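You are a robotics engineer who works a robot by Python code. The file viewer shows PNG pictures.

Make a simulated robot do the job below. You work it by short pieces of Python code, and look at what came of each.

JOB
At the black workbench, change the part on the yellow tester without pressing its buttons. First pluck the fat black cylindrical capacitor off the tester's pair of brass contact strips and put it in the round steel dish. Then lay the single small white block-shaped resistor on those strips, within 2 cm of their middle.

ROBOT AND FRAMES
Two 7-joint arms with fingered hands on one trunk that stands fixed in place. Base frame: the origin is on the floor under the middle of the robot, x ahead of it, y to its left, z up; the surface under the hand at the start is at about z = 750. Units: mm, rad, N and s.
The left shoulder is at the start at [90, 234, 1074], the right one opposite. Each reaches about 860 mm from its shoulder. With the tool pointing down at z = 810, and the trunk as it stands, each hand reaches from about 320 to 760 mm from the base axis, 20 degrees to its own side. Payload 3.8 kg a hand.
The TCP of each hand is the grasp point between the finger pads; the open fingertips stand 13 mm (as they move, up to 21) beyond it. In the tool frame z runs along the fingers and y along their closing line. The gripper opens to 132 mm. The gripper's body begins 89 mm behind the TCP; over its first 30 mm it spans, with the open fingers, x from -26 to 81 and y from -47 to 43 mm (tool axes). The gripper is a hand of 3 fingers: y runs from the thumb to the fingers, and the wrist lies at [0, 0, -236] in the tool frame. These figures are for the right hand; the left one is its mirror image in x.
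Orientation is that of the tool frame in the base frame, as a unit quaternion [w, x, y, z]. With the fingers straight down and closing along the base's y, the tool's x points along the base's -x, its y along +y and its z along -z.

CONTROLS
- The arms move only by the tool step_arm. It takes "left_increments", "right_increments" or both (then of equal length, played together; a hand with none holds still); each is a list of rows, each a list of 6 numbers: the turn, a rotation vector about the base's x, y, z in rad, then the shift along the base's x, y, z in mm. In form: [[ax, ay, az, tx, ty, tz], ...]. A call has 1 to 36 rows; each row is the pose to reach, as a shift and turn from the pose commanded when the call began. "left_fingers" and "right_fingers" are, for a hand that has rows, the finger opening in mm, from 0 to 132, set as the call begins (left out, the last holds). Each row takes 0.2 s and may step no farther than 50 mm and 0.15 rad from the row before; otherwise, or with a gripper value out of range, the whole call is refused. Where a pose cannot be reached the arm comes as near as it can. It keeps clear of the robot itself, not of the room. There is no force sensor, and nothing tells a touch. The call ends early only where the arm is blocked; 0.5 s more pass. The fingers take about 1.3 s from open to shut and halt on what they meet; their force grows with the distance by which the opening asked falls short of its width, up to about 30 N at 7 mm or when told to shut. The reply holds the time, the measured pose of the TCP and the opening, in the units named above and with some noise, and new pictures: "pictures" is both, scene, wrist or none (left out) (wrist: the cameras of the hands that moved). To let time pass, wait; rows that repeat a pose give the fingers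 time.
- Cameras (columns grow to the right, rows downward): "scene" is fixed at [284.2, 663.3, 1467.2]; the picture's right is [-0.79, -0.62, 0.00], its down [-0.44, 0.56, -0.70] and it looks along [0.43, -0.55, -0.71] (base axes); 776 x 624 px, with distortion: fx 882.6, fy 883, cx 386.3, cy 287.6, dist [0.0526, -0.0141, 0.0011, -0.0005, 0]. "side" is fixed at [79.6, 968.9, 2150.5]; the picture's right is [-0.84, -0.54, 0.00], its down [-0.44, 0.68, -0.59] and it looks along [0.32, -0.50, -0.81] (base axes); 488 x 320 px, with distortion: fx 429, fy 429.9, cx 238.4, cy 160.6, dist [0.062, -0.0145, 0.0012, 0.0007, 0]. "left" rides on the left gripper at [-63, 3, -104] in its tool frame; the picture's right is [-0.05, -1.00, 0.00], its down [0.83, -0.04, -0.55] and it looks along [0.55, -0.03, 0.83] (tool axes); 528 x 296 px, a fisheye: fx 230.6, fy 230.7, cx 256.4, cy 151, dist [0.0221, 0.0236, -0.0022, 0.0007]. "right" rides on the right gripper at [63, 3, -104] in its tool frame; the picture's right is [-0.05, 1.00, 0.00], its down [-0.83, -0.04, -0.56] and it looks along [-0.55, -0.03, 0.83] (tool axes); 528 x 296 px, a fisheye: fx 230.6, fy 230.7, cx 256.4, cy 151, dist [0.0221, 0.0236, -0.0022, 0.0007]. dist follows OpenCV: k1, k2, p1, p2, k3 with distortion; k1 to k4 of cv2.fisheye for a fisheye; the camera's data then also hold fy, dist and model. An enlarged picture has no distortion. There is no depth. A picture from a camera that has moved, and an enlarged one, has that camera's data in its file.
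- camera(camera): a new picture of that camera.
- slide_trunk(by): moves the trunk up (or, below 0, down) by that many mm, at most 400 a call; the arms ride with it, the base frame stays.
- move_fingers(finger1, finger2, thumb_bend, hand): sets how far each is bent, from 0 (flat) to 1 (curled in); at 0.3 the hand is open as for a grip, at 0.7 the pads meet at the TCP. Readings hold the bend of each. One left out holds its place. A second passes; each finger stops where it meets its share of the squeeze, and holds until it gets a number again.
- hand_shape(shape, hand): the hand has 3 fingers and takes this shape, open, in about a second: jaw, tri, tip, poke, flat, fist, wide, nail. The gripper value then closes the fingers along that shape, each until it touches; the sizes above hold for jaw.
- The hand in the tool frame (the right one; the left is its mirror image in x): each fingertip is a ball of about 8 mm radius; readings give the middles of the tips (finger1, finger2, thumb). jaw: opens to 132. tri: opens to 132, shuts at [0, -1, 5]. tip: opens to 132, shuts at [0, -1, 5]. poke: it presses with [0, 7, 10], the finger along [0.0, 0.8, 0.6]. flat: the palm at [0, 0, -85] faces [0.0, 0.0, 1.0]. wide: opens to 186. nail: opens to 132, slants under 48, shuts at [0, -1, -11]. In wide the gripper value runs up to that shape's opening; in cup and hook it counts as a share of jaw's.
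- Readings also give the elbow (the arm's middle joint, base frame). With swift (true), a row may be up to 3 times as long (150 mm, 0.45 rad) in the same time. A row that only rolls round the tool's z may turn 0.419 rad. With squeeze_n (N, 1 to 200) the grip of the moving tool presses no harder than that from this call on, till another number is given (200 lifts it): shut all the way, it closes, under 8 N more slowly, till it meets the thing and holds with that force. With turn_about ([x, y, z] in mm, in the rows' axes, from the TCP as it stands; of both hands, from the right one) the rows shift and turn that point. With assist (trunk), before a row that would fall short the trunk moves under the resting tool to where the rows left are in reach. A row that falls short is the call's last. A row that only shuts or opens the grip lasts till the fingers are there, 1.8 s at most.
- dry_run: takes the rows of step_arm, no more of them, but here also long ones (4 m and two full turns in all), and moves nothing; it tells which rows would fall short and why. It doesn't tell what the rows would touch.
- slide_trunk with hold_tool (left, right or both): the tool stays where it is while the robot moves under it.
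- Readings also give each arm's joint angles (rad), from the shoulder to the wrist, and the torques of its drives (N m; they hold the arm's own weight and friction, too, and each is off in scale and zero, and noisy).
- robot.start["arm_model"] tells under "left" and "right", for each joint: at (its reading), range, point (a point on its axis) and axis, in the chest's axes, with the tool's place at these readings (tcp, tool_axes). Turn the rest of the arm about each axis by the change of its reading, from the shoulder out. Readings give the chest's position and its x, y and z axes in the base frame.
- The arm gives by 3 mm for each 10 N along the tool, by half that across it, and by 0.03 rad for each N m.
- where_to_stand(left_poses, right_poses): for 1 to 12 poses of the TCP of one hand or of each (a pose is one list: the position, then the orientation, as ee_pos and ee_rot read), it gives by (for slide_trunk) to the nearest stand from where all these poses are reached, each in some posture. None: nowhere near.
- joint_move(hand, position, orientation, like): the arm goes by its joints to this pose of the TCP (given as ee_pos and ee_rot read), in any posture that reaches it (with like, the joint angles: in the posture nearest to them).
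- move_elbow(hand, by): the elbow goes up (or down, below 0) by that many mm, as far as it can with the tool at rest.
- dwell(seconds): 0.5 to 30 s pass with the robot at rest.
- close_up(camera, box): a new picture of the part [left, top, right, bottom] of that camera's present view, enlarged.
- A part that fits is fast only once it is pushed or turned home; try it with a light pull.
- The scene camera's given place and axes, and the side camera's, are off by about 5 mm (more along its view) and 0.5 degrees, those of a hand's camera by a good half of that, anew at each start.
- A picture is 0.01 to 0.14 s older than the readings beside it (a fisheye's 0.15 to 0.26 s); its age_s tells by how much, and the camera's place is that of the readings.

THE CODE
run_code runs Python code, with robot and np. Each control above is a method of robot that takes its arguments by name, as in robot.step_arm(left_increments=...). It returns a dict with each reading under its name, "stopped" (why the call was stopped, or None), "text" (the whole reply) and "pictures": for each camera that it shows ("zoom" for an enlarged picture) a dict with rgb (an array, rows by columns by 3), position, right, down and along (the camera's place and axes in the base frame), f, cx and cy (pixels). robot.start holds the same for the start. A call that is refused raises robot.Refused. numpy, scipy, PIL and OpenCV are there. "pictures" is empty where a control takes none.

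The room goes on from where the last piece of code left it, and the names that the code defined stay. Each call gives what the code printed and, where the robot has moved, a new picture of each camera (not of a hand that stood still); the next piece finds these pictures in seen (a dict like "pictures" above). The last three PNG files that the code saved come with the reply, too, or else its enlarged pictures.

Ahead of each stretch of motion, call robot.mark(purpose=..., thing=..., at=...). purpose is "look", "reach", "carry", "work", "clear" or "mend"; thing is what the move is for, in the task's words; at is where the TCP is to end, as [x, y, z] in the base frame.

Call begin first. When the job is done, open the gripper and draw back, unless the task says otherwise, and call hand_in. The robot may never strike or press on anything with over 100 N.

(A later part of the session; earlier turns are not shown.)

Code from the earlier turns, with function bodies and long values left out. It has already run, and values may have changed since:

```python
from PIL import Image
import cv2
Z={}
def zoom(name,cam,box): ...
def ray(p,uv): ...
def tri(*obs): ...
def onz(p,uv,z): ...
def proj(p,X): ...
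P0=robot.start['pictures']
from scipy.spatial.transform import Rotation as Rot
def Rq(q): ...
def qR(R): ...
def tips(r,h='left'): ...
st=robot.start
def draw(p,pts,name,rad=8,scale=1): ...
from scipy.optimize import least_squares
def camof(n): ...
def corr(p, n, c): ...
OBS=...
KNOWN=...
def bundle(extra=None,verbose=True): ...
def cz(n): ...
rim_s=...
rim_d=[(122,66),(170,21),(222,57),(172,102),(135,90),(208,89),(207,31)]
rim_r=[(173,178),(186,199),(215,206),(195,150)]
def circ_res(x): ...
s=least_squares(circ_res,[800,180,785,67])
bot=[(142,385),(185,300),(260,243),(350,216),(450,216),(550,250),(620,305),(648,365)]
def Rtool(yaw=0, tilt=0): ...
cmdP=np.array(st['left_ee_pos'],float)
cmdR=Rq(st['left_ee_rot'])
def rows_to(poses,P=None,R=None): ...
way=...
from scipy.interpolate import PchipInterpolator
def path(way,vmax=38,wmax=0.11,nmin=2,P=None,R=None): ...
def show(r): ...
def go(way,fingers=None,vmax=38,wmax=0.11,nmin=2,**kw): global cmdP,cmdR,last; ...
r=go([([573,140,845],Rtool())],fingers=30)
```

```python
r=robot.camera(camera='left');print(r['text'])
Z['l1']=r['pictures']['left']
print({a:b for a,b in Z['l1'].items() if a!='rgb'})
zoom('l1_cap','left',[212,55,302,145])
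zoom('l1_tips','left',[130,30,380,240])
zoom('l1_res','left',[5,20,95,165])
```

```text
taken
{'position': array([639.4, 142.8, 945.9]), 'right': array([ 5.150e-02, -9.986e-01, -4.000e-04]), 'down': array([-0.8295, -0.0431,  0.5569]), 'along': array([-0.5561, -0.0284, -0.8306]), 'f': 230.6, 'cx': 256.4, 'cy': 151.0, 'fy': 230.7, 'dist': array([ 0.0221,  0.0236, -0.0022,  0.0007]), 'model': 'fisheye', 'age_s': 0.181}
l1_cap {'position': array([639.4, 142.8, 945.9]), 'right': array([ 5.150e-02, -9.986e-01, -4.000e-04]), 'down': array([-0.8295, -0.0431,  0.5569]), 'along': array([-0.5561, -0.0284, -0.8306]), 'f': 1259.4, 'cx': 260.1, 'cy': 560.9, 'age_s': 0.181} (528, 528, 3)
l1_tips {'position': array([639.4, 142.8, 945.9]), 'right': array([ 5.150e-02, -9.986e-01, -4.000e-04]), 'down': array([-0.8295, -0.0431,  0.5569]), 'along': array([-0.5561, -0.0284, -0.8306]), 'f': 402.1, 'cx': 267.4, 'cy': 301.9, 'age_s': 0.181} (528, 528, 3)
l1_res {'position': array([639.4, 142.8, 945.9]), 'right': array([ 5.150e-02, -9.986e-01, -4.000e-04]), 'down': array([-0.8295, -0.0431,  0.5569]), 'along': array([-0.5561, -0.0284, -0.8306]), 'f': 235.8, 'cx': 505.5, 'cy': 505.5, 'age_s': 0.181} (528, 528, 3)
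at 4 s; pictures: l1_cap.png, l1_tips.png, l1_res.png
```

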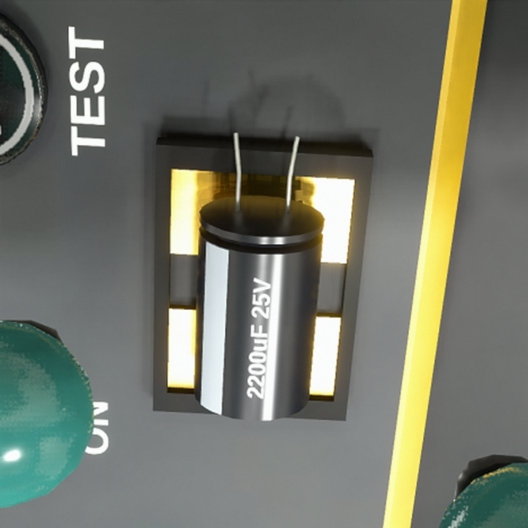

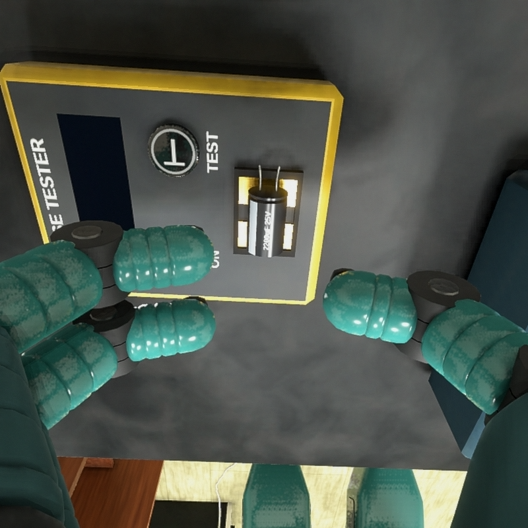

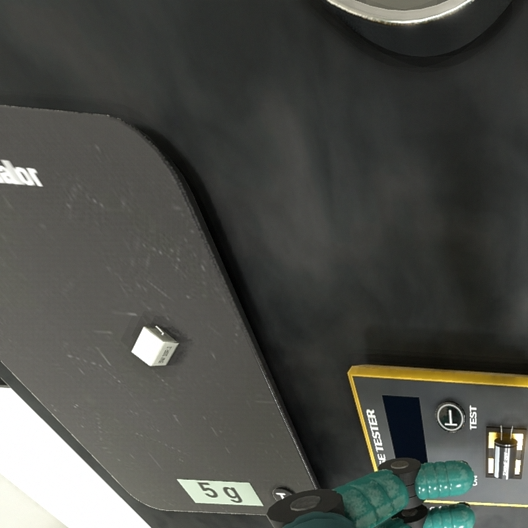

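```python
T1=tips(last)
p=zoom('l1_ft','left',[165,85,345,205])
draw(p,T1,'a.png',scale=2)
OBS['fr_front'].append(('l1_cap',(153,411)))
OBS['fr_right'].append(('l1_cap',(346,420)))
OBS['fr_left']=[('s_cap',(237,277)),('l1_cap',(156,145))]
OBS['fr_back']=[('r_cap',(141,394)),('l1_cap',(373,156))]
OBS['lead1'].append(('l1_cap',(297,137)));OBS['lead2'].append(('l1_cap',(236,133)))
OBS['T'].append(('l1_tips',(174,151)))
OBS['grey_back'].append(('l1_tips',(332,102)))
for k,uv in dict(scT=(282,494),dp1=(244,482),dp2=(265,506),dp3=(198,503),dp4=(177,479)).items():OBS[k].append(('l1_res',uv))
C,X=bundle()
draw(cz('l1_ft'),T1,'b.png',scale=2)
zoom('d1_hand','side',[205,90,285,200])
```

```text
l1_ft {'position': array([639.4, 142.8, 945.9]), 'right': array([ 5.150e-02, -9.986e-01, -4.000e-04]), 'down': array([-0.8295, -0.0431,  0.5569]), 'along': array([-0.5561, -0.0284, -0.8306]), 'f': 627.7, 'cx': 268.4, 'cy': 282.2, 'age_s': 0.181} (528, 528, 3)
cost 77.4371792402503
s [-0.7   0.2   0.26] [-2.3  5.1 -0.1]
d [-0.33 -0.16 -0.06] [0.4 3.3 3.8]
r [-0.14  0.03  0.11] [-1.6  3.2 -2.6]
l [-0.06 -0.07 -0.22] [0.9 0.6 1. ]
fr_front [553.6 153.4 781.4] [1.7 1.9 2.7] [[0.0, 1.0], [-0.0, 1.0], [0.0, 0.0]]
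fr_right [553.6 125.1 780.7] [1.7 2.  2.7] [[1.0, 1.0], [1.0, 1.0], [1.0, -1.0]]
T [597.3 177.3 780.6] [1.8 1.9 2.7] [[0.0, -0.0], [-3.0, 0.0], [0.0, -0.0], [-0.0, 0.0]]
capend [559.6 139.5 788. ] [1.7 2.  2.7] [[-1.0, -1.0], [-0.0, -1.0]]
grey_back [617.9 117.  778. ] [1.9 2.  2.9] [[1.0, -0.0], [1.0, -0.0], [0.0, -0.0]]
lead1 [595.  135.5 785.4] [1.8 2.  2.8] [[0.0, -0.0], [-0.0, -0.0], [-0.0, -0.0]]
lead2 [595.  143.1 785.4] [1.8 1.9 2.7] [[-0.0, -1.0], [-1.0, -0.0], [-1.0, 0.0]]
res1 [637.3 353.5 773.2] [1.9 1.9 2.8] [[0.0, 0.0], [-0.0, 1.0]]
res2 [630.2 347.4 772.5] [1.9 1.9 2.8] [[0.0, 0.0], [-0.0, 0.0]]
res3 [616.7 365.3 772.3] [1.9 1.9 2.8] [[-1.0, -1.0], [0.0, -1.0]]
res4 [623.9 371.  773.3] [1.9 1.9 2.8] [[0.0, 0.0], [-0.0, 0.0]]
scT [518.  334.1 767.4] [1.7 1.8 2.6] [[-3.0, 0.0], [0.0, 1.0], [-1.0, -0.0], [1.0, 2.0]]
dp1 [529.7 360.  766.6] [1.7 1.9 2.7] [[-3.0, -1.0], [3.0, 1.0], [-2.0, 0.0], [2.0, 0.0]]
dp2 [504.9 358.3 765.2] [1.6 1.8 2.6] [[2.0, 0.0], [-0.0, -0.0], [-0.0, -1.0], [-0.0, -0.0]]
dp3 [504.8 418.6 765. ] [1.7 1.9 2.7] [[1.0, 0.0], [-0.0, -1.0], [2.0, -0.0], [-1.0, -1.0]]
dp4 [529.3 419.1 765.7] [1.7 1.9 2.7] [[0.0, -0.0], [-1.0, -1.0], [0.0, 1.0], [-0.0, -0.0]]
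cab [744.5 316.7 999.7] [2.  1.9 2.3] [[0.0, 0.0], [0.0, 1.0], [-0.0, 0.0]]
fr_left [591.8 153.3 781.1] [1.8 1.9 2.8] [[1.0, -0.0], [-0.0, -0.0]]
fr_back [591.8 125.2 780.5] [1.8 2.  2.9] [[1.0, -0.0], [0.0, -0.0]]
d1_hand {'position': array([  79.6,  968.9, 2150.5]), 'right': array([-0.841 , -0.5411,  0.    ]), 'down': array([-0.4362,  0.678 , -0.5917]), 'along': array([ 0.3201, -0.4976, -0.8062]), 'f': 1255.6, 'cx': 224.6, 'cy': 205.9, 'age_s': 0.077} (321, 488, 3)
at 4 s; pictures: a.png, b.png, d1_hand.png
```

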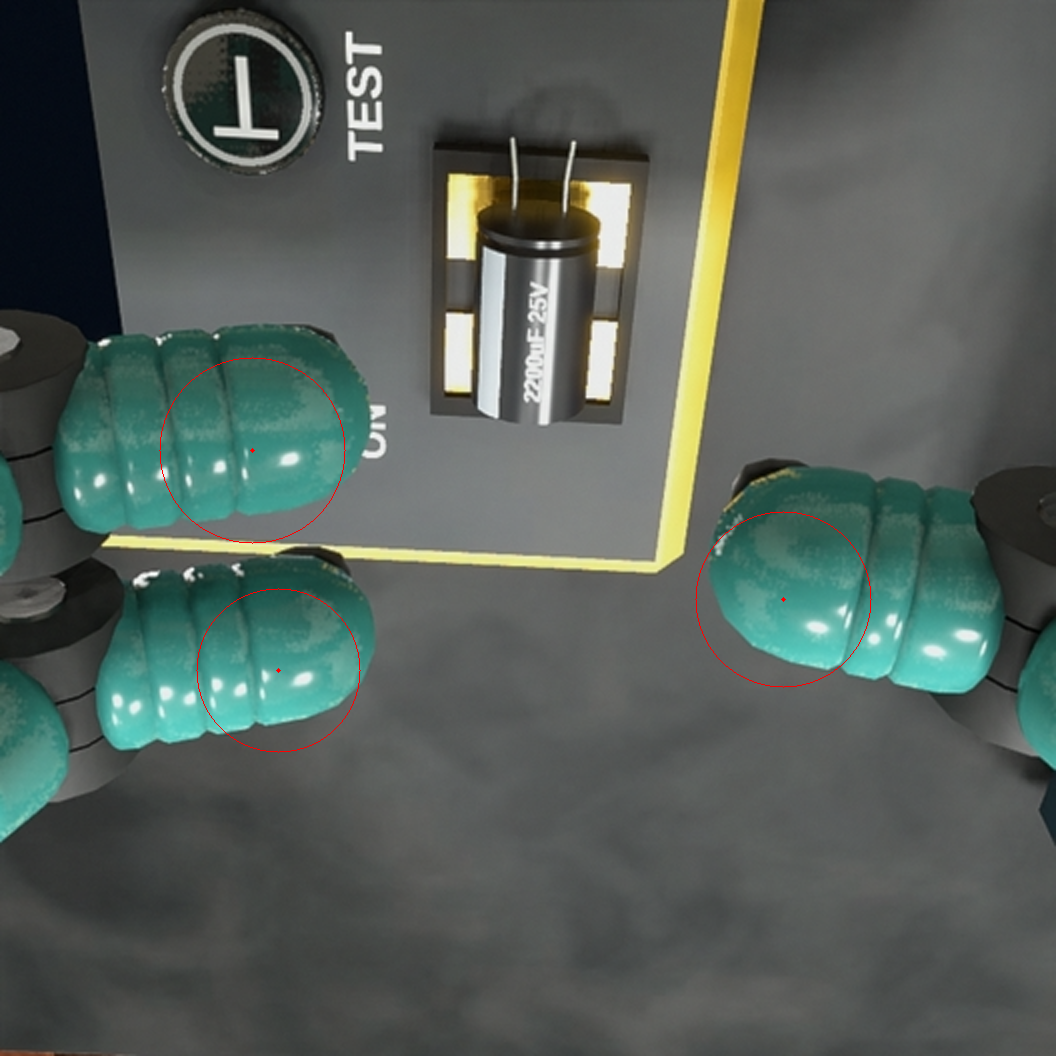

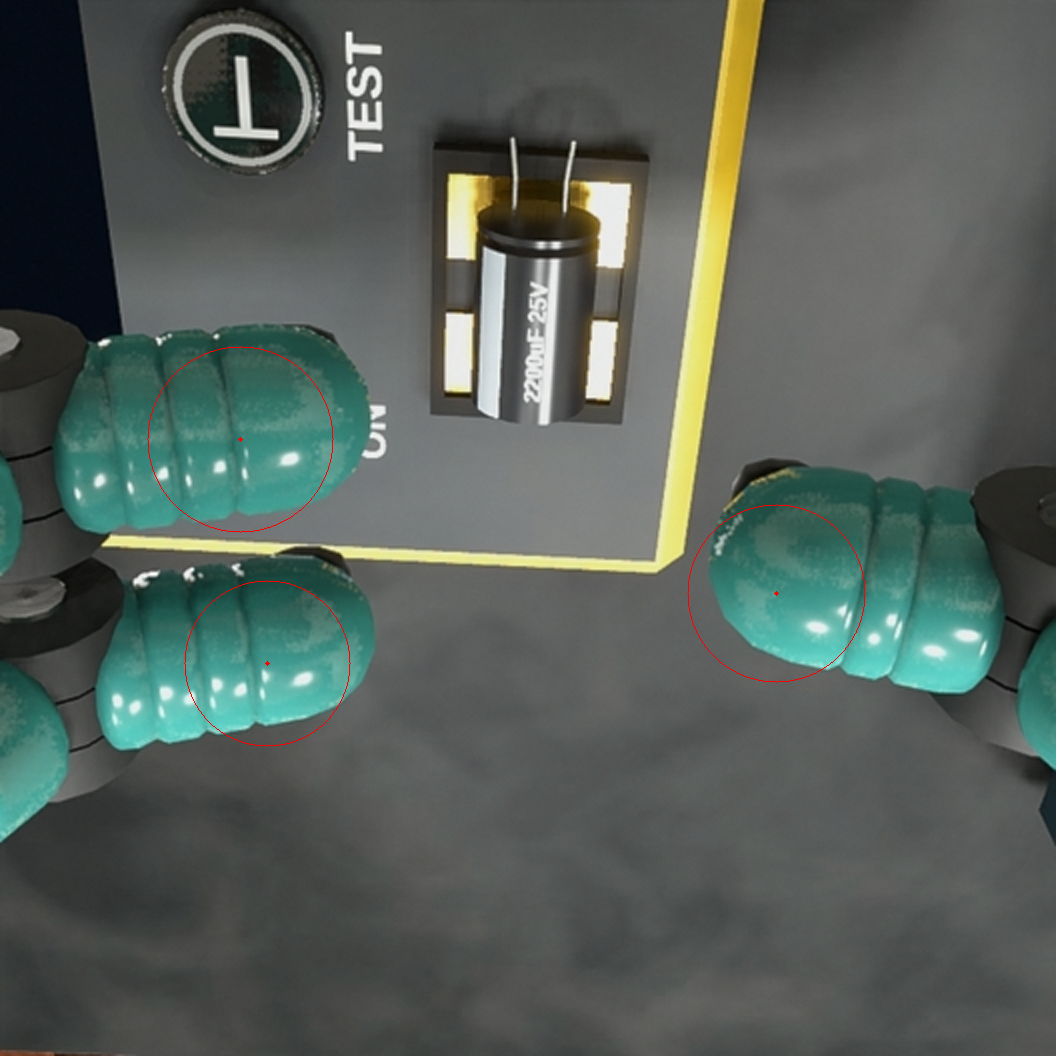

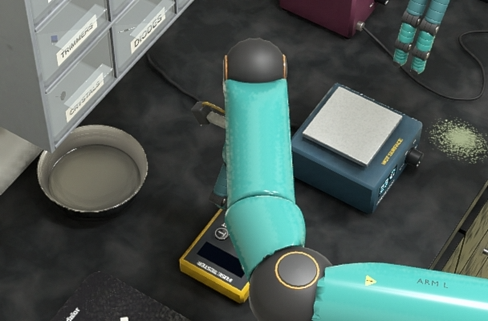

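```python
KNOWN+= [(T1[0],'l1_ft',(137.8,209.3),0.7),(T1[1],'l1_ft',(146.3,318.8),0.7),(T1[2],'l1_ft',(401.3,282.8),0.7)]
C,X=bundle()
def cyl(n,c,L,rad,yaw=0,name='a.png',scale=1):
    p=cz(n);im=cv2.resize(p['rgb'],None,fx=scale,fy=scale,interpolation=cv2.INTER_CUBIC)
    Rz=Rot.from_euler('z',yaw,degrees=True)
    for e in(-1,1):
        pts=np.array([proj(p,np.array(c)+Rz.apply([e*L/2,rad*np.cos(a),rad*np.sin(a)])) for a in np.linspace(0,2*np.pi,40)])
        cv2.polylines(im,[((pts+.5)*scale-.5).round().astype(np.int32)],True,(255,0,0),1)
    Image.fromarray(im).save(name)
fr=np.mean([X[k] for k in('fr_front','fr_right','fr_left','fr_back')],axis=0);print('frame',fr)
cc=np.array([X['capend'][0]+12.5,fr[1],fr[2]+6.2]);print(cc)
cyl('s_cap',cc,25,8,name='a.png');cyl('l1_cap',cc,25,8,name='b.png');cyl('r_cap',cc,25,8,name='c.png')
```

```text
cost 78.87815791085777
s [-0.76  0.19  0.26] [-2.3  4.6 -0.9]
d [-0.37 -0.18 -0.08] [0.6 2.9 4.4]
r [-0.13  0.15  0.14] [ 0.5  3.2 -3.4]
l [-0.1  -0.1  -0.26] [-1.4  2.6 -0. ]
fr_front [552.5 155.7 783.9] [0.9 0.6 1.5] [[0.0, 1.0], [0.0, 1.0], [0.0, 0.0]]
fr_right [552.4 127.6 783.2] [0.9 0.6 1.6] [[1.0, 1.0], [2.0, 1.0], [1.0, -1.0]]
T [596.1 179.6 783.2] [0.9 0.6 1.6] [[0.0, -0.0], [-3.0, 0.0], [0.0, -0.0], [-0.0, 0.0]]
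capend [558.5 141.9 790.4] [1.  0.7 1.7] [[-1.0, -1.0], [-0.0, -1.0]]
grey_back [616.6 119.5 780.5] [0.9 0.6 1.9] [[1.0, -0.0], [1.0, -0.0], [0.0, -0.0]]
lead1 [593.7 137.9 787.8] [0.9 0.6 1.7] [[0.0, -0.0], [-0.0, -0.0], [-0.0, -0.0]]
lead2 [593.8 145.5 787.9] [0.9 0.6 1.7] [[0.0, -1.0], [-1.0, -0.0], [-1.0, 0.0]]
res1 [635.8 355.4 776. ] [1.1 1.1 1.7] [[0.0, 0.0], [-0.0, 1.0]]
res2 [628.8 349.3 775.2] [1.1 1.1 1.7] [[0.0, 0.0], [-0.0, 0.0]]
res3 [615.3 367.1 775.1] [1.1 1.1 1.7] [[-1.0, -1.0], [0.0, -1.0]]
res4 [622.4 372.8 776.1] [1.1 1.1 1.7] [[0.0, 0.0], [-0.0, 0.0]]
scT [517.  336.  770.2] [1.1 1.  1.4] [[-3.0, 0.0], [0.0, 1.0], [-1.0, -0.0], [1.0, 2.0]]
dp1 [528.6 361.8 769.3] [1.1 1.2 1.5] [[-3.0, -1.0], [3.0, 1.0], [-2.0, 0.0], [2.0, 0.0]]
dp2 [503.9 360.1 768. ] [1.1 1.1 1.4] [[2.0, 0.0], [-0.0, -0.0], [-0.0, -1.0], [-0.0, -0.0]]
dp3 [503.8 420.3 767.8] [1.2 1.3 1.5] [[1.0, 0.0], [-0.0, -1.0], [2.0, -0.0], [-1.0, -1.0]]
dp4 [528.2 420.8 768.5] [1.1 1.3 1.5] [[0.0, 0.0], [-1.0, -1.0], [0.0, 1.0], [-0.0, -0.0]]
cab [ 742.8  318.5 1001.6] [1.2 1.4 1.7] [[0.0, 0.0], [1.0, 1.0], [-0.0, 0.0]]
fr_left [590.6 155.7 783.6] [0.9 0.6 1.7] [[1.0, -0.0], [-0.0, -0.0]]
fr_back [590.5 127.6 782.9] [0.9 0.6 1.8] [[1.0, -1.0], [0.0, -0.0]]
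frame [571.52250279 141.66985284 783.41253496]
[571.02456179 141.66985284 789.61253496]
at 4 s; pictures: a.png, b.png, c.png
```

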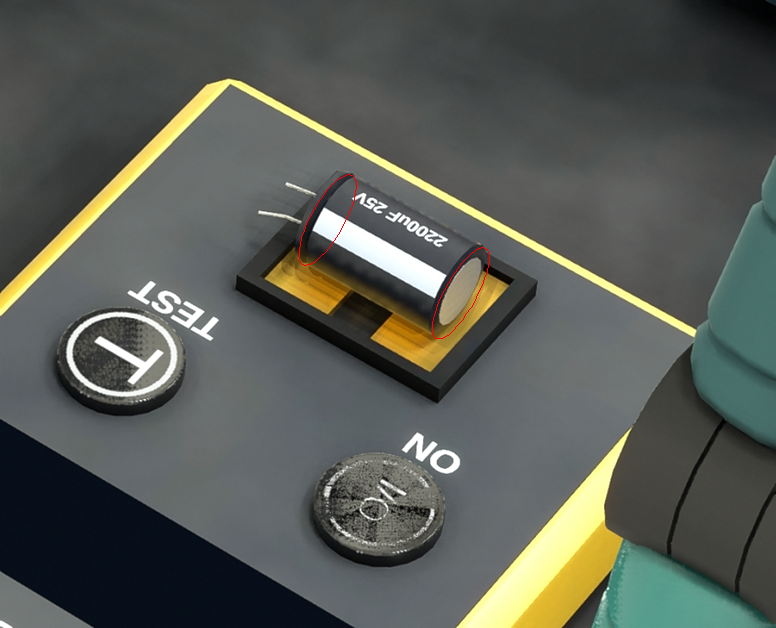

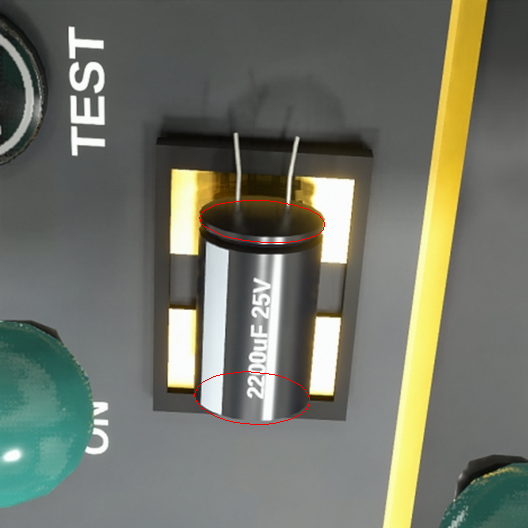

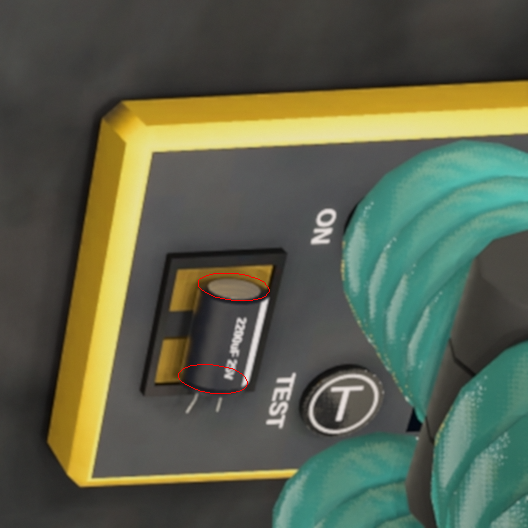

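```python
off=np.array(last['left_ee_pos'])-cmdP;print(off)
r=go([(np.array([571.5,141.5,795])-off,Rtool())],vmax=22)
T2=tips(r);print(T2)
Z['l2']=robot.camera(camera='left')['pictures']['left']
zoom('l2_ft','left',[175,75,345,215])
cyl('l2_ft',[571.5,141.7,789.7],25,8,name='a.png',scale=2)
zoom('l2_tips','left',[110,20,380,240]);zoom('l2_res','left',[0,40,90,200])
Image.open('a.png').save('b.png')
```

```text
[ 2.9  0.6 -2.8]
4 rows
stopped None
t 5.1
left_ee_pos [568.1, 142.1, 795.5]
left_ee_rot [0.0, 0.0, 1.0, 0.001]
left_gripper_width 30.8
left_bend [0.66, 0.66, 0.5]
left_fingertips [[-12.1, 23.4, -11.5], [12.0, 22.9, -10.7], [0.1, -22.9, -12.6]]
left_joint angles [1.826, 0.942, -1.285, 1.532, -1.602, 1.497, -0.574]
left_joint torques [23.61, 4.75, 7.15, 0.63, -0.14, -0.1, 0.1]
left_elbow [384.3, 375.5, 1057.5]
chest position [44.1, -0.3, 1064.2]
[[580.2        165.47695322 807.04677695]
 [556.1        164.97855422 806.24577855]
 [568.         119.17484583 808.05417485]]
l2_ft {'position': array([630.6, 145.4, 900.9]), 'right': array([ 5.390e-02, -9.985e-01, -9.000e-04]), 'down': array([-0.8308, -0.0453,  0.5549]), 'along': array([-0.5541, -0.0291, -0.8319]), 'f': 662.3, 'cx': 251.6, 'cy': 283.6, 'age_s': 0.175} (528, 528, 3)
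l2_tips {'position': array([630.6, 145.4, 900.9]), 'right': array([ 5.390e-02, -9.985e-01, -9.000e-04]), 'down': array([-0.8308, -0.0453,  0.5549]), 'along': array([-0.5541, -0.0291, -0.8319]), 'f': 358.1, 'cx': 291.9, 'cy': 311.3, 'age_s': 0.175} (528, 528, 3)
l2_res {'position': array([630.6, 145.4, 900.9]), 'right': array([ 5.390e-02, -9.985e-01, -9.000e-04]), 'down': array([-0.8308, -0.0453,  0.5549]), 'along': array([-0.5541, -0.0291, -0.8319]), 'f': 212.1, 'cx': 454.6, 'cy': 454.6, 'age_s': 0.175} (528, 528, 3)
at 5 s; pictures: scene, left, side, l2_tips.png, l2_res.png, b.png
```

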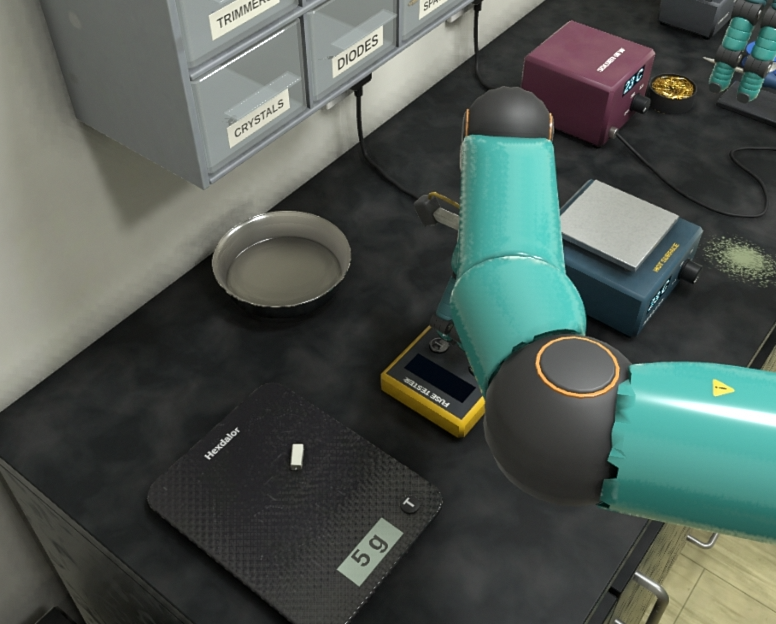

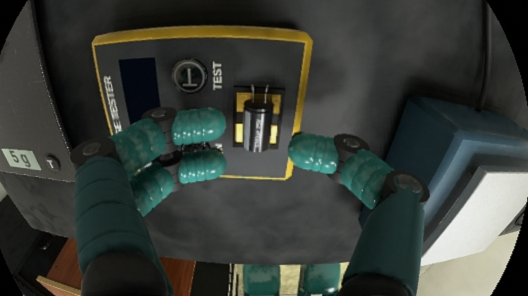

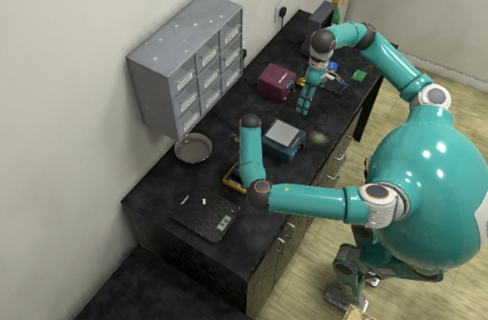

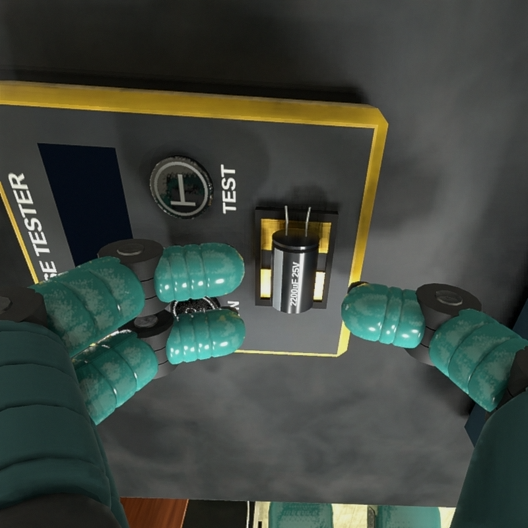

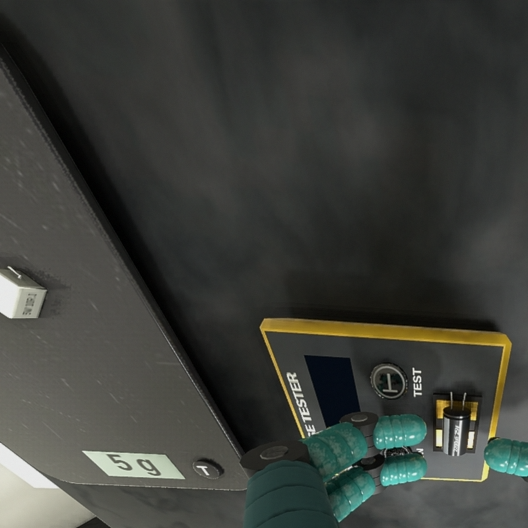

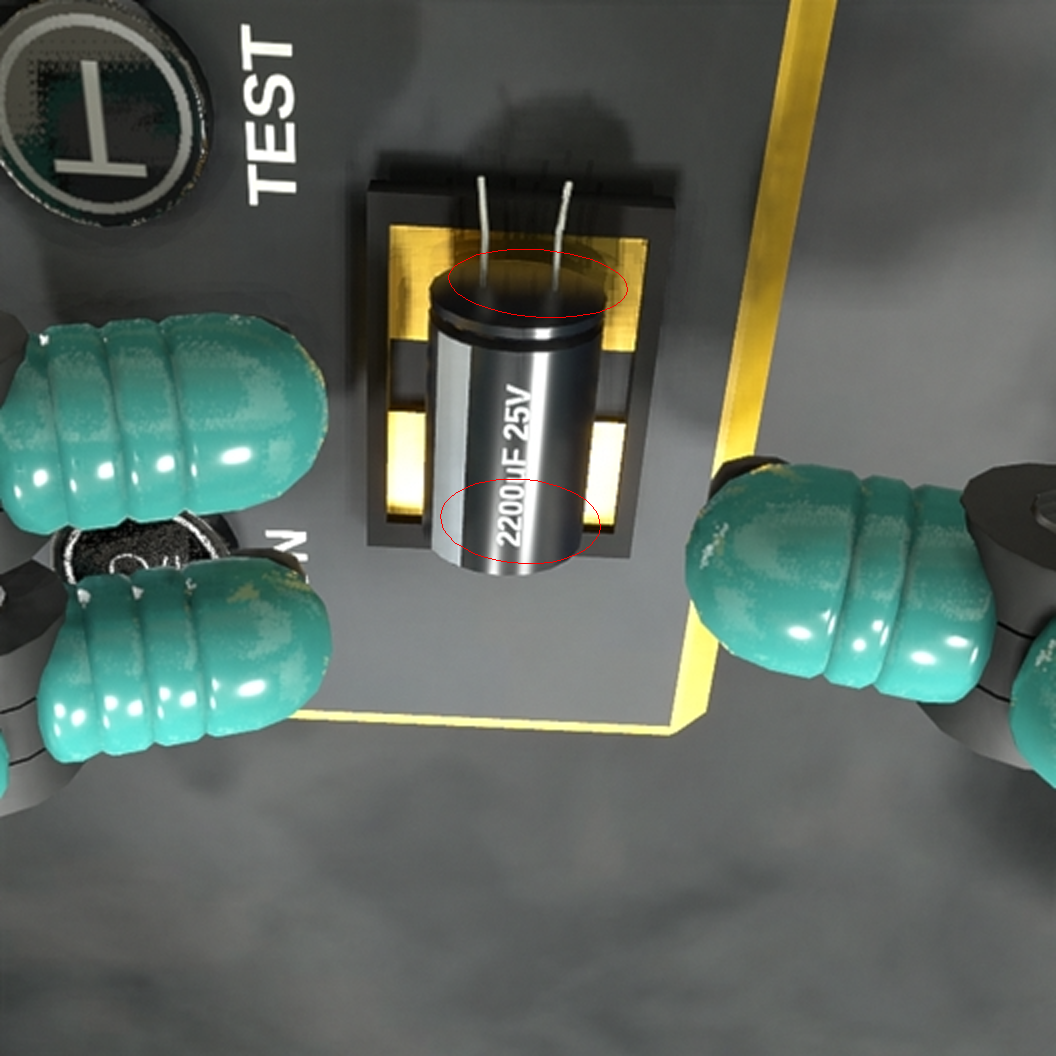

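```python
def tcp_from_cam(p):
    Bt=np.array([[-0.05,-1.0,0],[0.83,-0.04,-0.55],[0.55,-0.03,0.83]])
    B0=np.array([P0['left']['right'],P0['left']['down'],P0['left']['along']]).T
    R0=Rq(st['left_ee_rot']).as_matrix()
    Bt=R0.T@B0;t=R0.T@(P0['left']['position']-np.array(st['left_ee_pos']))
    B=np.array([p['right'],p['down'],p['along']]).T
    Rm=Rot.from_matrix(B@np.linalg.inv(Bt))
    return np.array(p['position'])-Rm.apply(t),Rm
print('seen',seen['left']['position'],tcp_from_cam(seen['left'])[0])
for i in range(3):
    r=robot.camera(camera='left');p=r['pictures']['left'];P_,R_=tcp_from_cam(p)
    print(p['position'],P_.round(1),np.degrees((R_*Rtool().inv()).as_rotvec()).round(2),r.get('t'))
zoom('l3_ft','left',[175,75,345,215])
cyl('l3_ft',[571.5,141.7,789.7],25,8,name='a.png',scale=2)
```

```text
seen [630.6 145.4 900.9] [567.23684789 142.27086371 797.28687602]
[630.6 145.4 900.9] [567.2 142.3 797.3] [ 0.03 -0.02  0.15] None
[630.6 145.4 900.9] [567.2 142.3 797.3] [ 0.03 -0.02  0.15] None
[630.6 145.4 900.9] [567.2 142.3 797.3] [ 0.03 -0.02  0.15] None
l3_ft {'position': array([630.6, 145.4, 900.9]), 'right': array([ 5.390e-02, -9.985e-01, -9.000e-04]), 'down': array([-0.8308, -0.0453,  0.5549]), 'along': array([-0.5541, -0.0291, -0.8319]), 'f': 662.3, 'cx': 251.6, 'cy': 283.6, 'age_s': 0.175} (528, 528, 3)
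at 5 s; pictures: l3_ft.png, a.png
```

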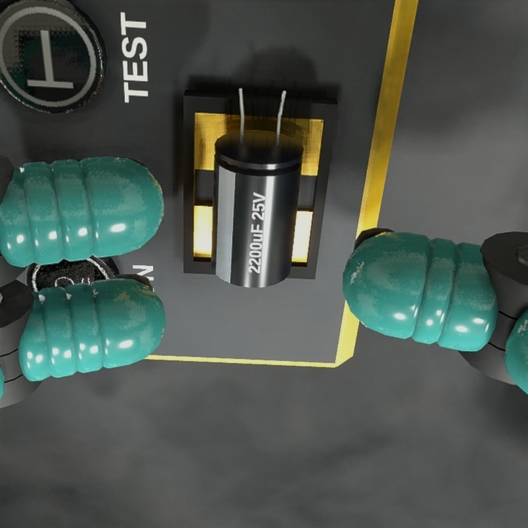

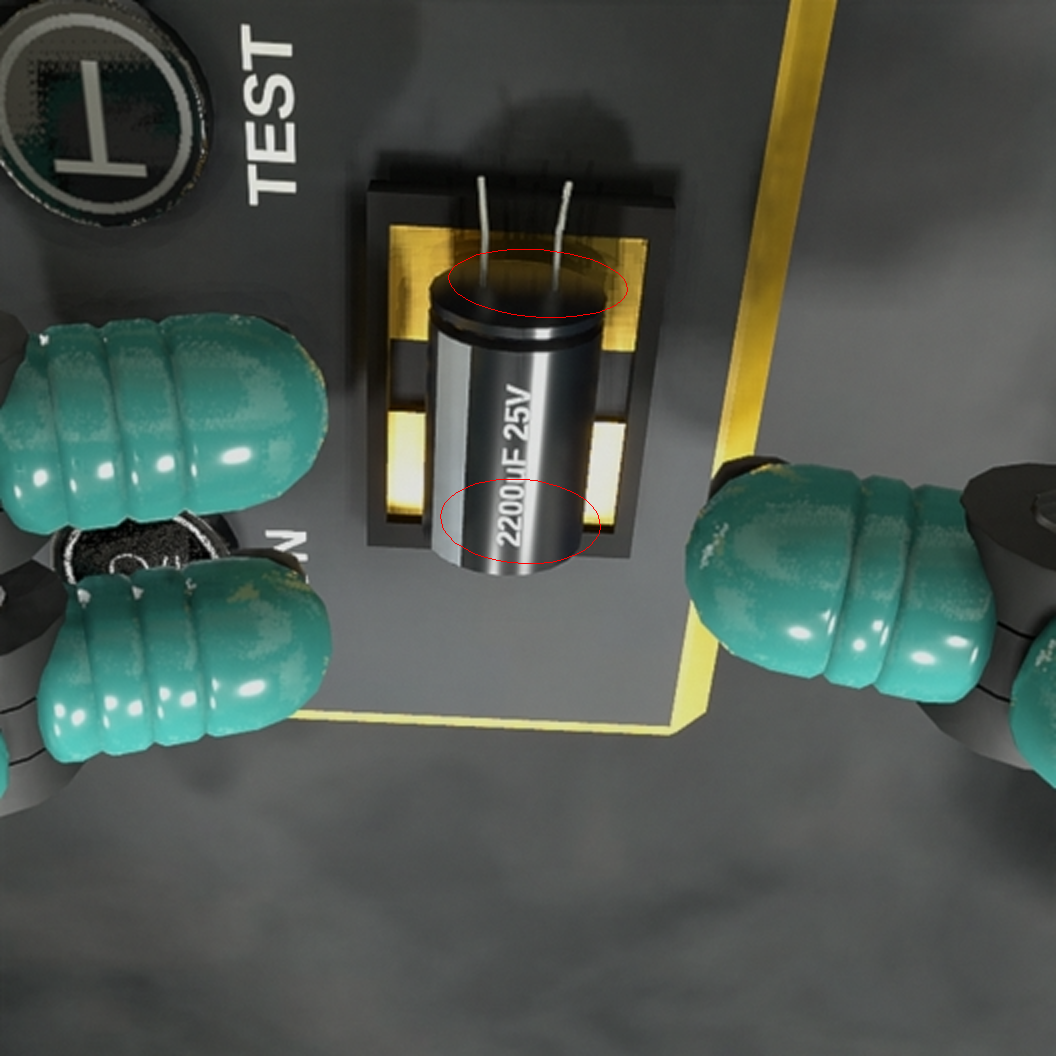

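```python
def h(uv): return ((uv[0]+.5)/2-.5,(uv[1]+.5)/2-.5)
obs3={'fr_left':('l3_ft',h((367,193))),'fr_back':('l3_ft',h((675,208))),'fr_right':('l3_ft',h((630,558))),'fr_front':('l3_ft',h((367,546))),'lead2':('l3_ft',h((481,177))),'lead1':('l3_ft',h((569,182))),'T':('l2_tips',(182,187)),'grey_back':('l2_tips',(373,128))}
def locate(obs,rot=False):
    def f(x):
        r=[]
        for k,(n,uv) in obs.items():
            p=dict(cz(n));p['position']=p['position']+x[:3]
            Rr=Rot.from_rotvec(x[3:])
            for a in('right','down','along'):p[a]=Rr.apply(p[a])
            r+=list((proj(p,X[k])-uv)/p['f']/0.002)
        return np.r_[r,x[3:]/0.002]
    s=least_squares(f,np.zeros(6),x_scale=[1,1,1,.001,.001,.001]);print('shift',s.x[:3].round(2),'rot',np.degrees(s.x[3:]).round(2),'res',s.fun.round(1));return s.x
x=locate(obs3)
print('TCP at picture time in the fitted frame',tcp_from_cam(Z['l3_ft'])[0]+x[:3])
```

```text
shift [ 1.19 -1.82 -0.02] rot [-0.   -0.04 -0.02] res [-0.1 -0.8 -0.3 -0.6 -0.1 -1.  -0.1 -0.4 -0.5 -0.1 -0.7  0.  -0.6  1.6
  2.2  1.1 -0.  -0.3 -0.2]
TCP at picture time in the fitted frame [568.42913946 140.44982012 797.26702085]
at 5 s; pictures: none, as the robot has not moved
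```

```python
def onx(p,uv,x):
    o,d=ray(p,uv);return (o+d*(x-o[0])/d[0]).round(1)
tcp1=tcp_from_cam(Z['l1'])[0];print(tcp1)
for w in (8,9.5,11):
    print(w,'f1 knuckle',onx(cz('l1_tips'),(87,232),tcp1[0]+12.1+w)-tcp1,'f2 knuckle',onx(cz('l1_tips'),(105,314),tcp1[0]-12+w)-tcp1,'thumb knuckle',onx(cz('l1_tips'),(443,286),tcp1[0]+w+1)-tcp1)
print('ON',onz(cz('s_cap'),(380,504),783.3),'edge',onz(cz('s_cap'),(446,506),783.3),'T edge',onz(cz('s_cap'),(186,356),783.3),X['T'])
```

```text
[575.78422188 139.75188512 842.43937092]
8 f1 knuckle [20.11577812 44.84811488 17.76062908] f2 knuckle [-3.98422188 44.94811488 17.16062908] thumb knuckle [  9.01577812 -43.75188512  15.66062908]
9.5 f1 knuckle [21.61577812 43.44811488 20.96062908] f2 knuckle [-2.48422188 44.04811488 19.16062908] thumb knuckle [ 10.51577812 -42.45188512  18.26062908]
11 f1 knuckle [23.11577812 41.94811488 24.06062908] f2 knuckle [-0.98422188 43.14811488 21.26062908] thumb knuckle [ 12.01577812 -41.05188512  20.76062908]
ON [547.5 179.9 783.3] edge [539.4 174.1 783.3] T edge [587.8 173.8 783.3] [596.07927486 179.60552711 783.17473623]
at 5 s; pictures: none, as the robot has not moved
```

```python
r=go([([571.5,142.0,781.7],Rtool())],fingers=25,vmax=8)
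print(tips(r))
zoom('l4_ft','left',[175,75,345,215]);print(tcp_from_cam(Z['l4_ft'])[0])
cyl('l4_ft',[571.5,141.7,789.7],25,8,name='a.png',scale=2)
zoom('s4','scene',[400,290,500,370])
```

```text
4 rows
stopped None
t 6.2
left_ee_pos [572.2, 142.8, 780.8]
left_ee_rot [0.0, 0.0, 1.0, 0.001]
left_gripper_width 23.9
left_bend [0.68, 0.68, 0.52]
left_fingertips [[-12.4, 19.7, -10.9], [12.1, 20.1, -10.9], [-0.2, -20.5, -11.7]]
left_joint angles [1.806, 0.923, -1.293, 1.503, -1.62, 1.475, -0.588]
left_joint torques [23.88, 4.29, 6.93, 0.79, -0.14, -0.07, 0.09]
left_elbow [382.1, 372.9, 1049.4]
chest position [44.0, -0.3, 1064.2]
[[584.6        162.47816062 791.73937816]
 [560.1        162.87815982 791.74017816]
 [572.4        122.27664102 792.45897664]]
l4_ft {'position': array([635.2, 145.5, 884.2]), 'right': array([ 0.0528, -0.9986, -0.0018]), 'down': array([-0.8305, -0.045 ,  0.5553]), 'along': array([-0.5546, -0.0279, -0.8317]), 'f': 662.3, 'cx': 251.6, 'cy': 283.6, 'age_s': 0.186} (528, 528, 3)
[571.7780818  142.52324924 780.61834503]
s4 {'position': array([ 284.2,  663.3, 1467.2]), 'right': array([-0.7867, -0.6173,  0.    ]), 'down': array([-0.4389,  0.5593, -0.7032]), 'along': array([ 0.4341, -0.5532, -0.7109]), 'f': 6856.8, 'cx': -106.7, 'cy': -14.9, 'age_s': 0.106} (628, 776, 3)
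at 6 s; pictures: scene, left, side, l4_ft.png, a.png, s4.png
```

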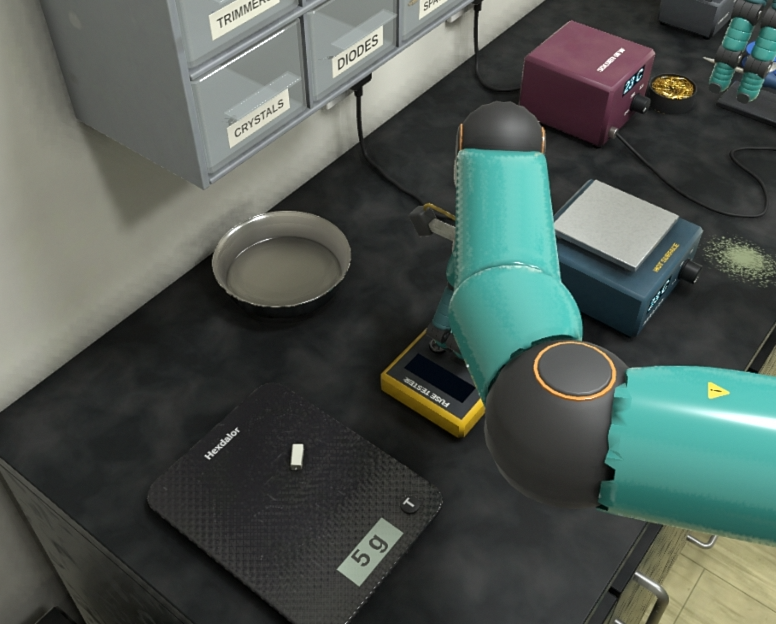

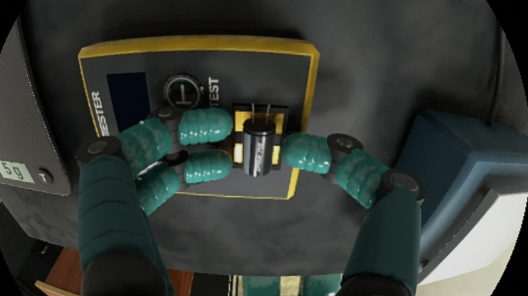

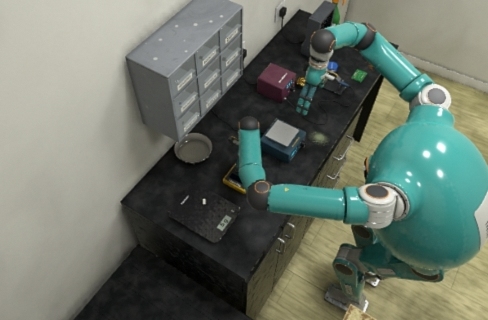

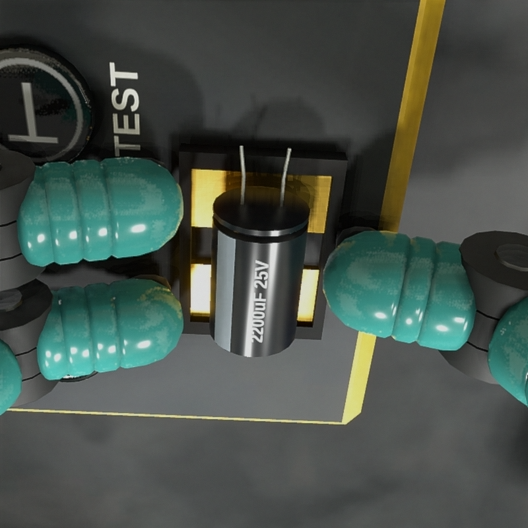

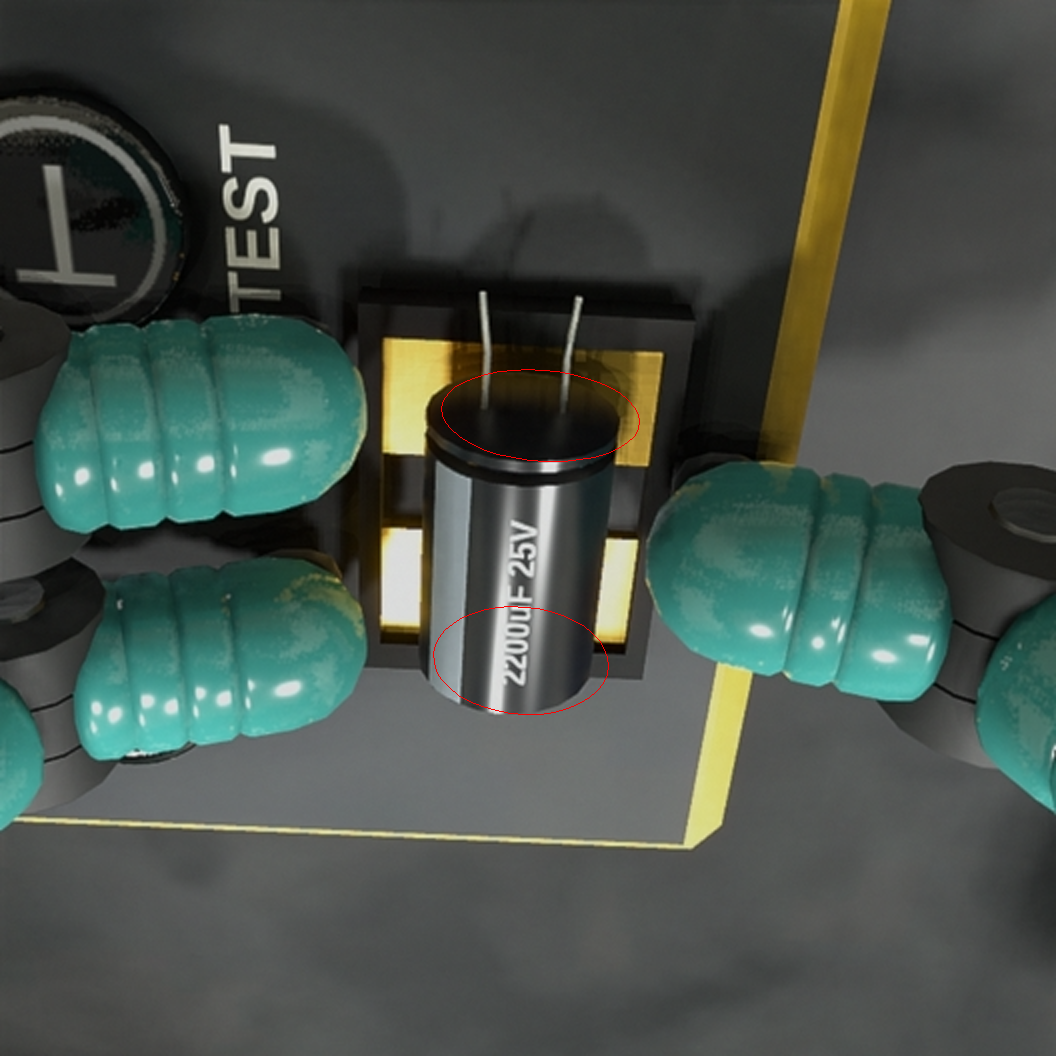

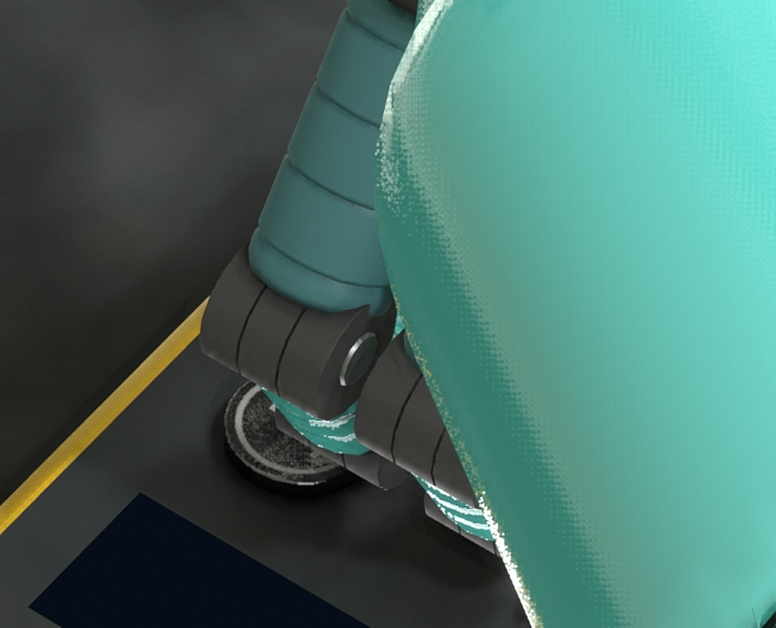

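```python
r=robot.step_arm(left_increments=[[0,0,0,0,0,0]],left_fingers=0,squeeze_n=6);last=r;show(r)
print(tips(r))
zoom('l5_ft','left',[175,75,345,215]);print(tcp_from_cam(Z['l5_ft'])[0])
cyl('l5_ft',[571.5,141.7,789.7],25,8,name='a.png',scale=2)
```

```text
stopped None
t 7.3
left_ee_pos [572.1, 142.7, 780.7]
left_ee_rot [0.0, 0.0, 1.0, 0.001]
left_gripper_width 20.7
left_bend [0.69, 0.69, 0.53]
left_fingertips [[-12.3, 19.1, -11.5], [11.7, 19.8, -11.3], [0.2, -19.7, -12.1]]
left_joint angles [1.806, 0.923, -1.293, 1.503, -1.62, 1.475, -0.588]
left_joint torques [24.54, 3.91, 7.23, 0.65, 0.07, -0.09, 0.06]
left_elbow [382.1, 372.9, 1049.4]
chest position [44.0, -0.2, 1064.1]
[[584.4        161.77696182 792.23817696]
 [560.4        162.47736042 792.03957736]
 [571.9        122.97583942 792.76057584]]
l5_ft {'position': array([635.2, 145.3, 884.1]), 'right': array([ 0.0529, -0.9986, -0.0021]), 'down': array([-0.8304, -0.0452,  0.5554]), 'along': array([-0.5546, -0.0276, -0.8316]), 'f': 662.3, 'cx': 251.6, 'cy': 283.6, 'age_s': 0.181} (528, 528, 3)
[571.76737503 142.35375957 780.52402906]
at 7 s; pictures: scene, left, side, l5_ft.png, a.png
```

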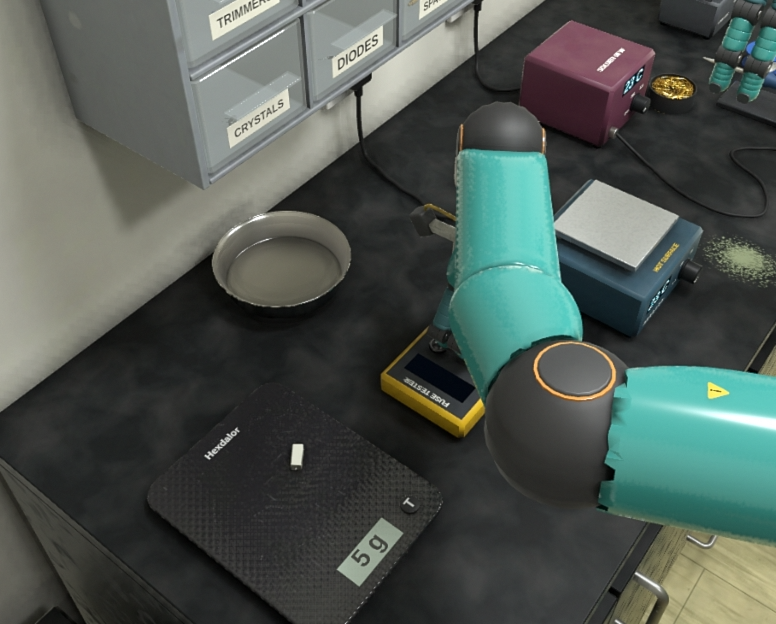

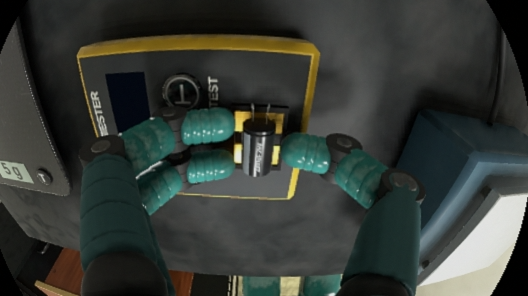

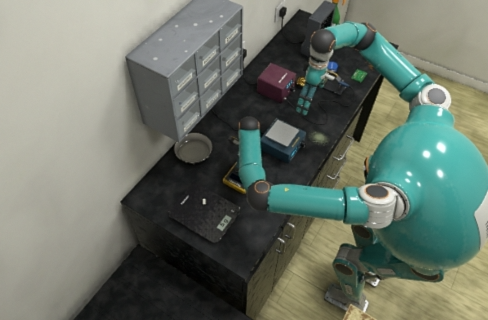

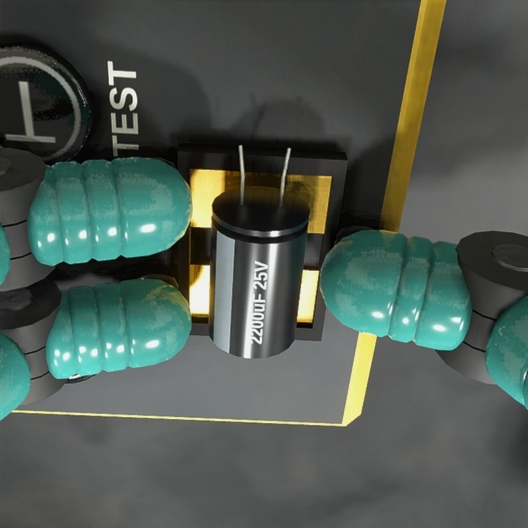

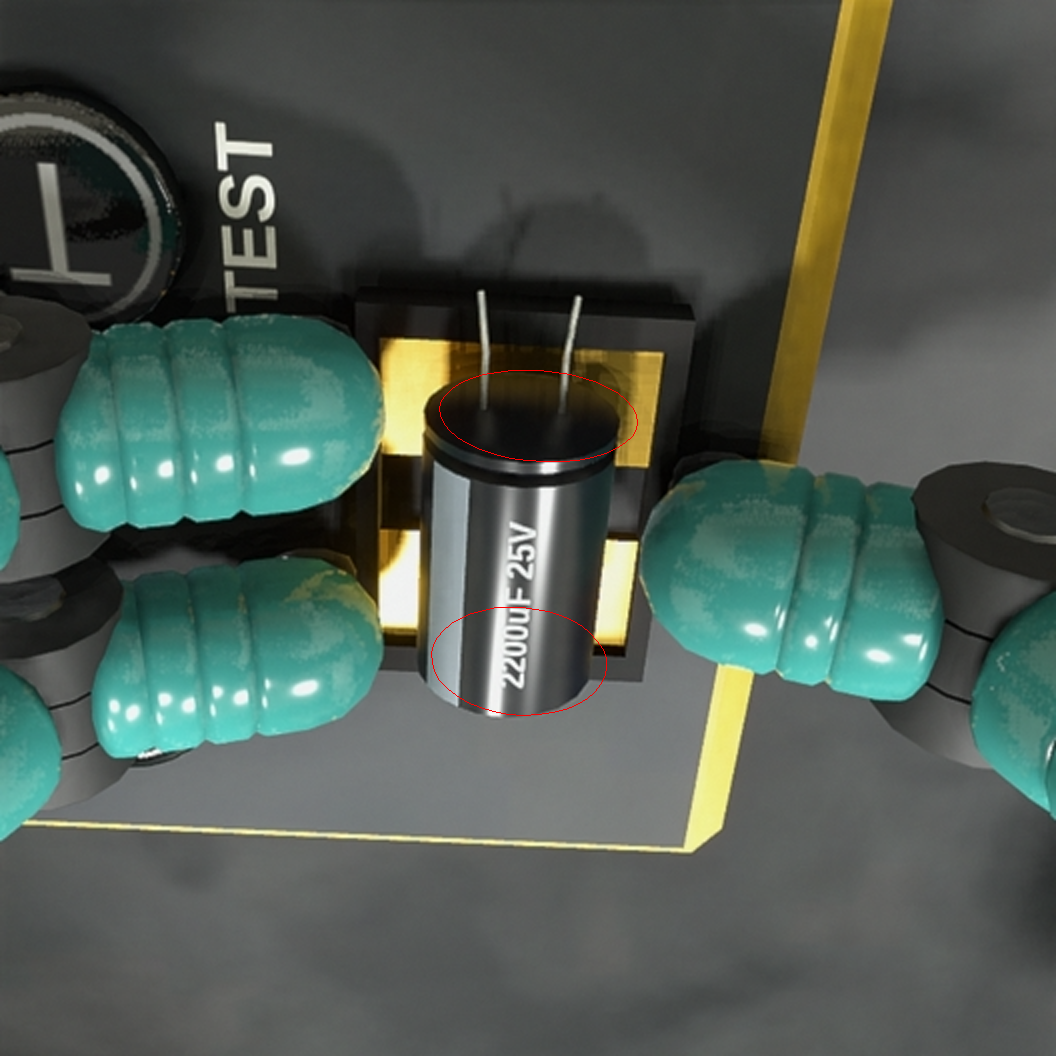

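```python
zoom('l5_th','left',[265,115,320,170])
zoom('s5','scene',[420,330,480,378])
zoom('l5_f','left',[195,100,265,170])
```

```text
l5_th {'position': array([635.2, 145.3, 884.1]), 'right': array([ 0.0529, -0.9986, -0.0021]), 'down': array([-0.8304, -0.0452,  0.5554]), 'along': array([-0.5546, -0.0276, -0.8316]), 'f': 1969.7, 'cx': -53.5, 'cy': 338.8, 'age_s': 0.181} (528, 528, 3)
s5 {'position': array([ 284.2,  663.3, 1467.2]), 'right': array([-0.7867, -0.6173,  0.    ]), 'down': array([-0.4389,  0.5593, -0.7032]), 'along': array([ 0.4341, -0.5532, -0.7109]), 'f': 11415.0, 'cx': -435.5, 'cy': -543.4, 'age_s': 0.067} (628, 776, 3)
l5_f {'position': array([635.2, 145.3, 884.1]), 'right': array([ 0.0529, -0.9986, -0.0021]), 'down': array([-0.8304, -0.0452,  0.5554]), 'along': array([-0.5546, -0.0276, -0.8316]), 'f': 1677.8, 'cx': 463.9, 'cy': 385.7, 'age_s': 0.181} (528, 528, 3)
at 7 s; pictures: l5_th.png, s5.png, l5_f.png
```

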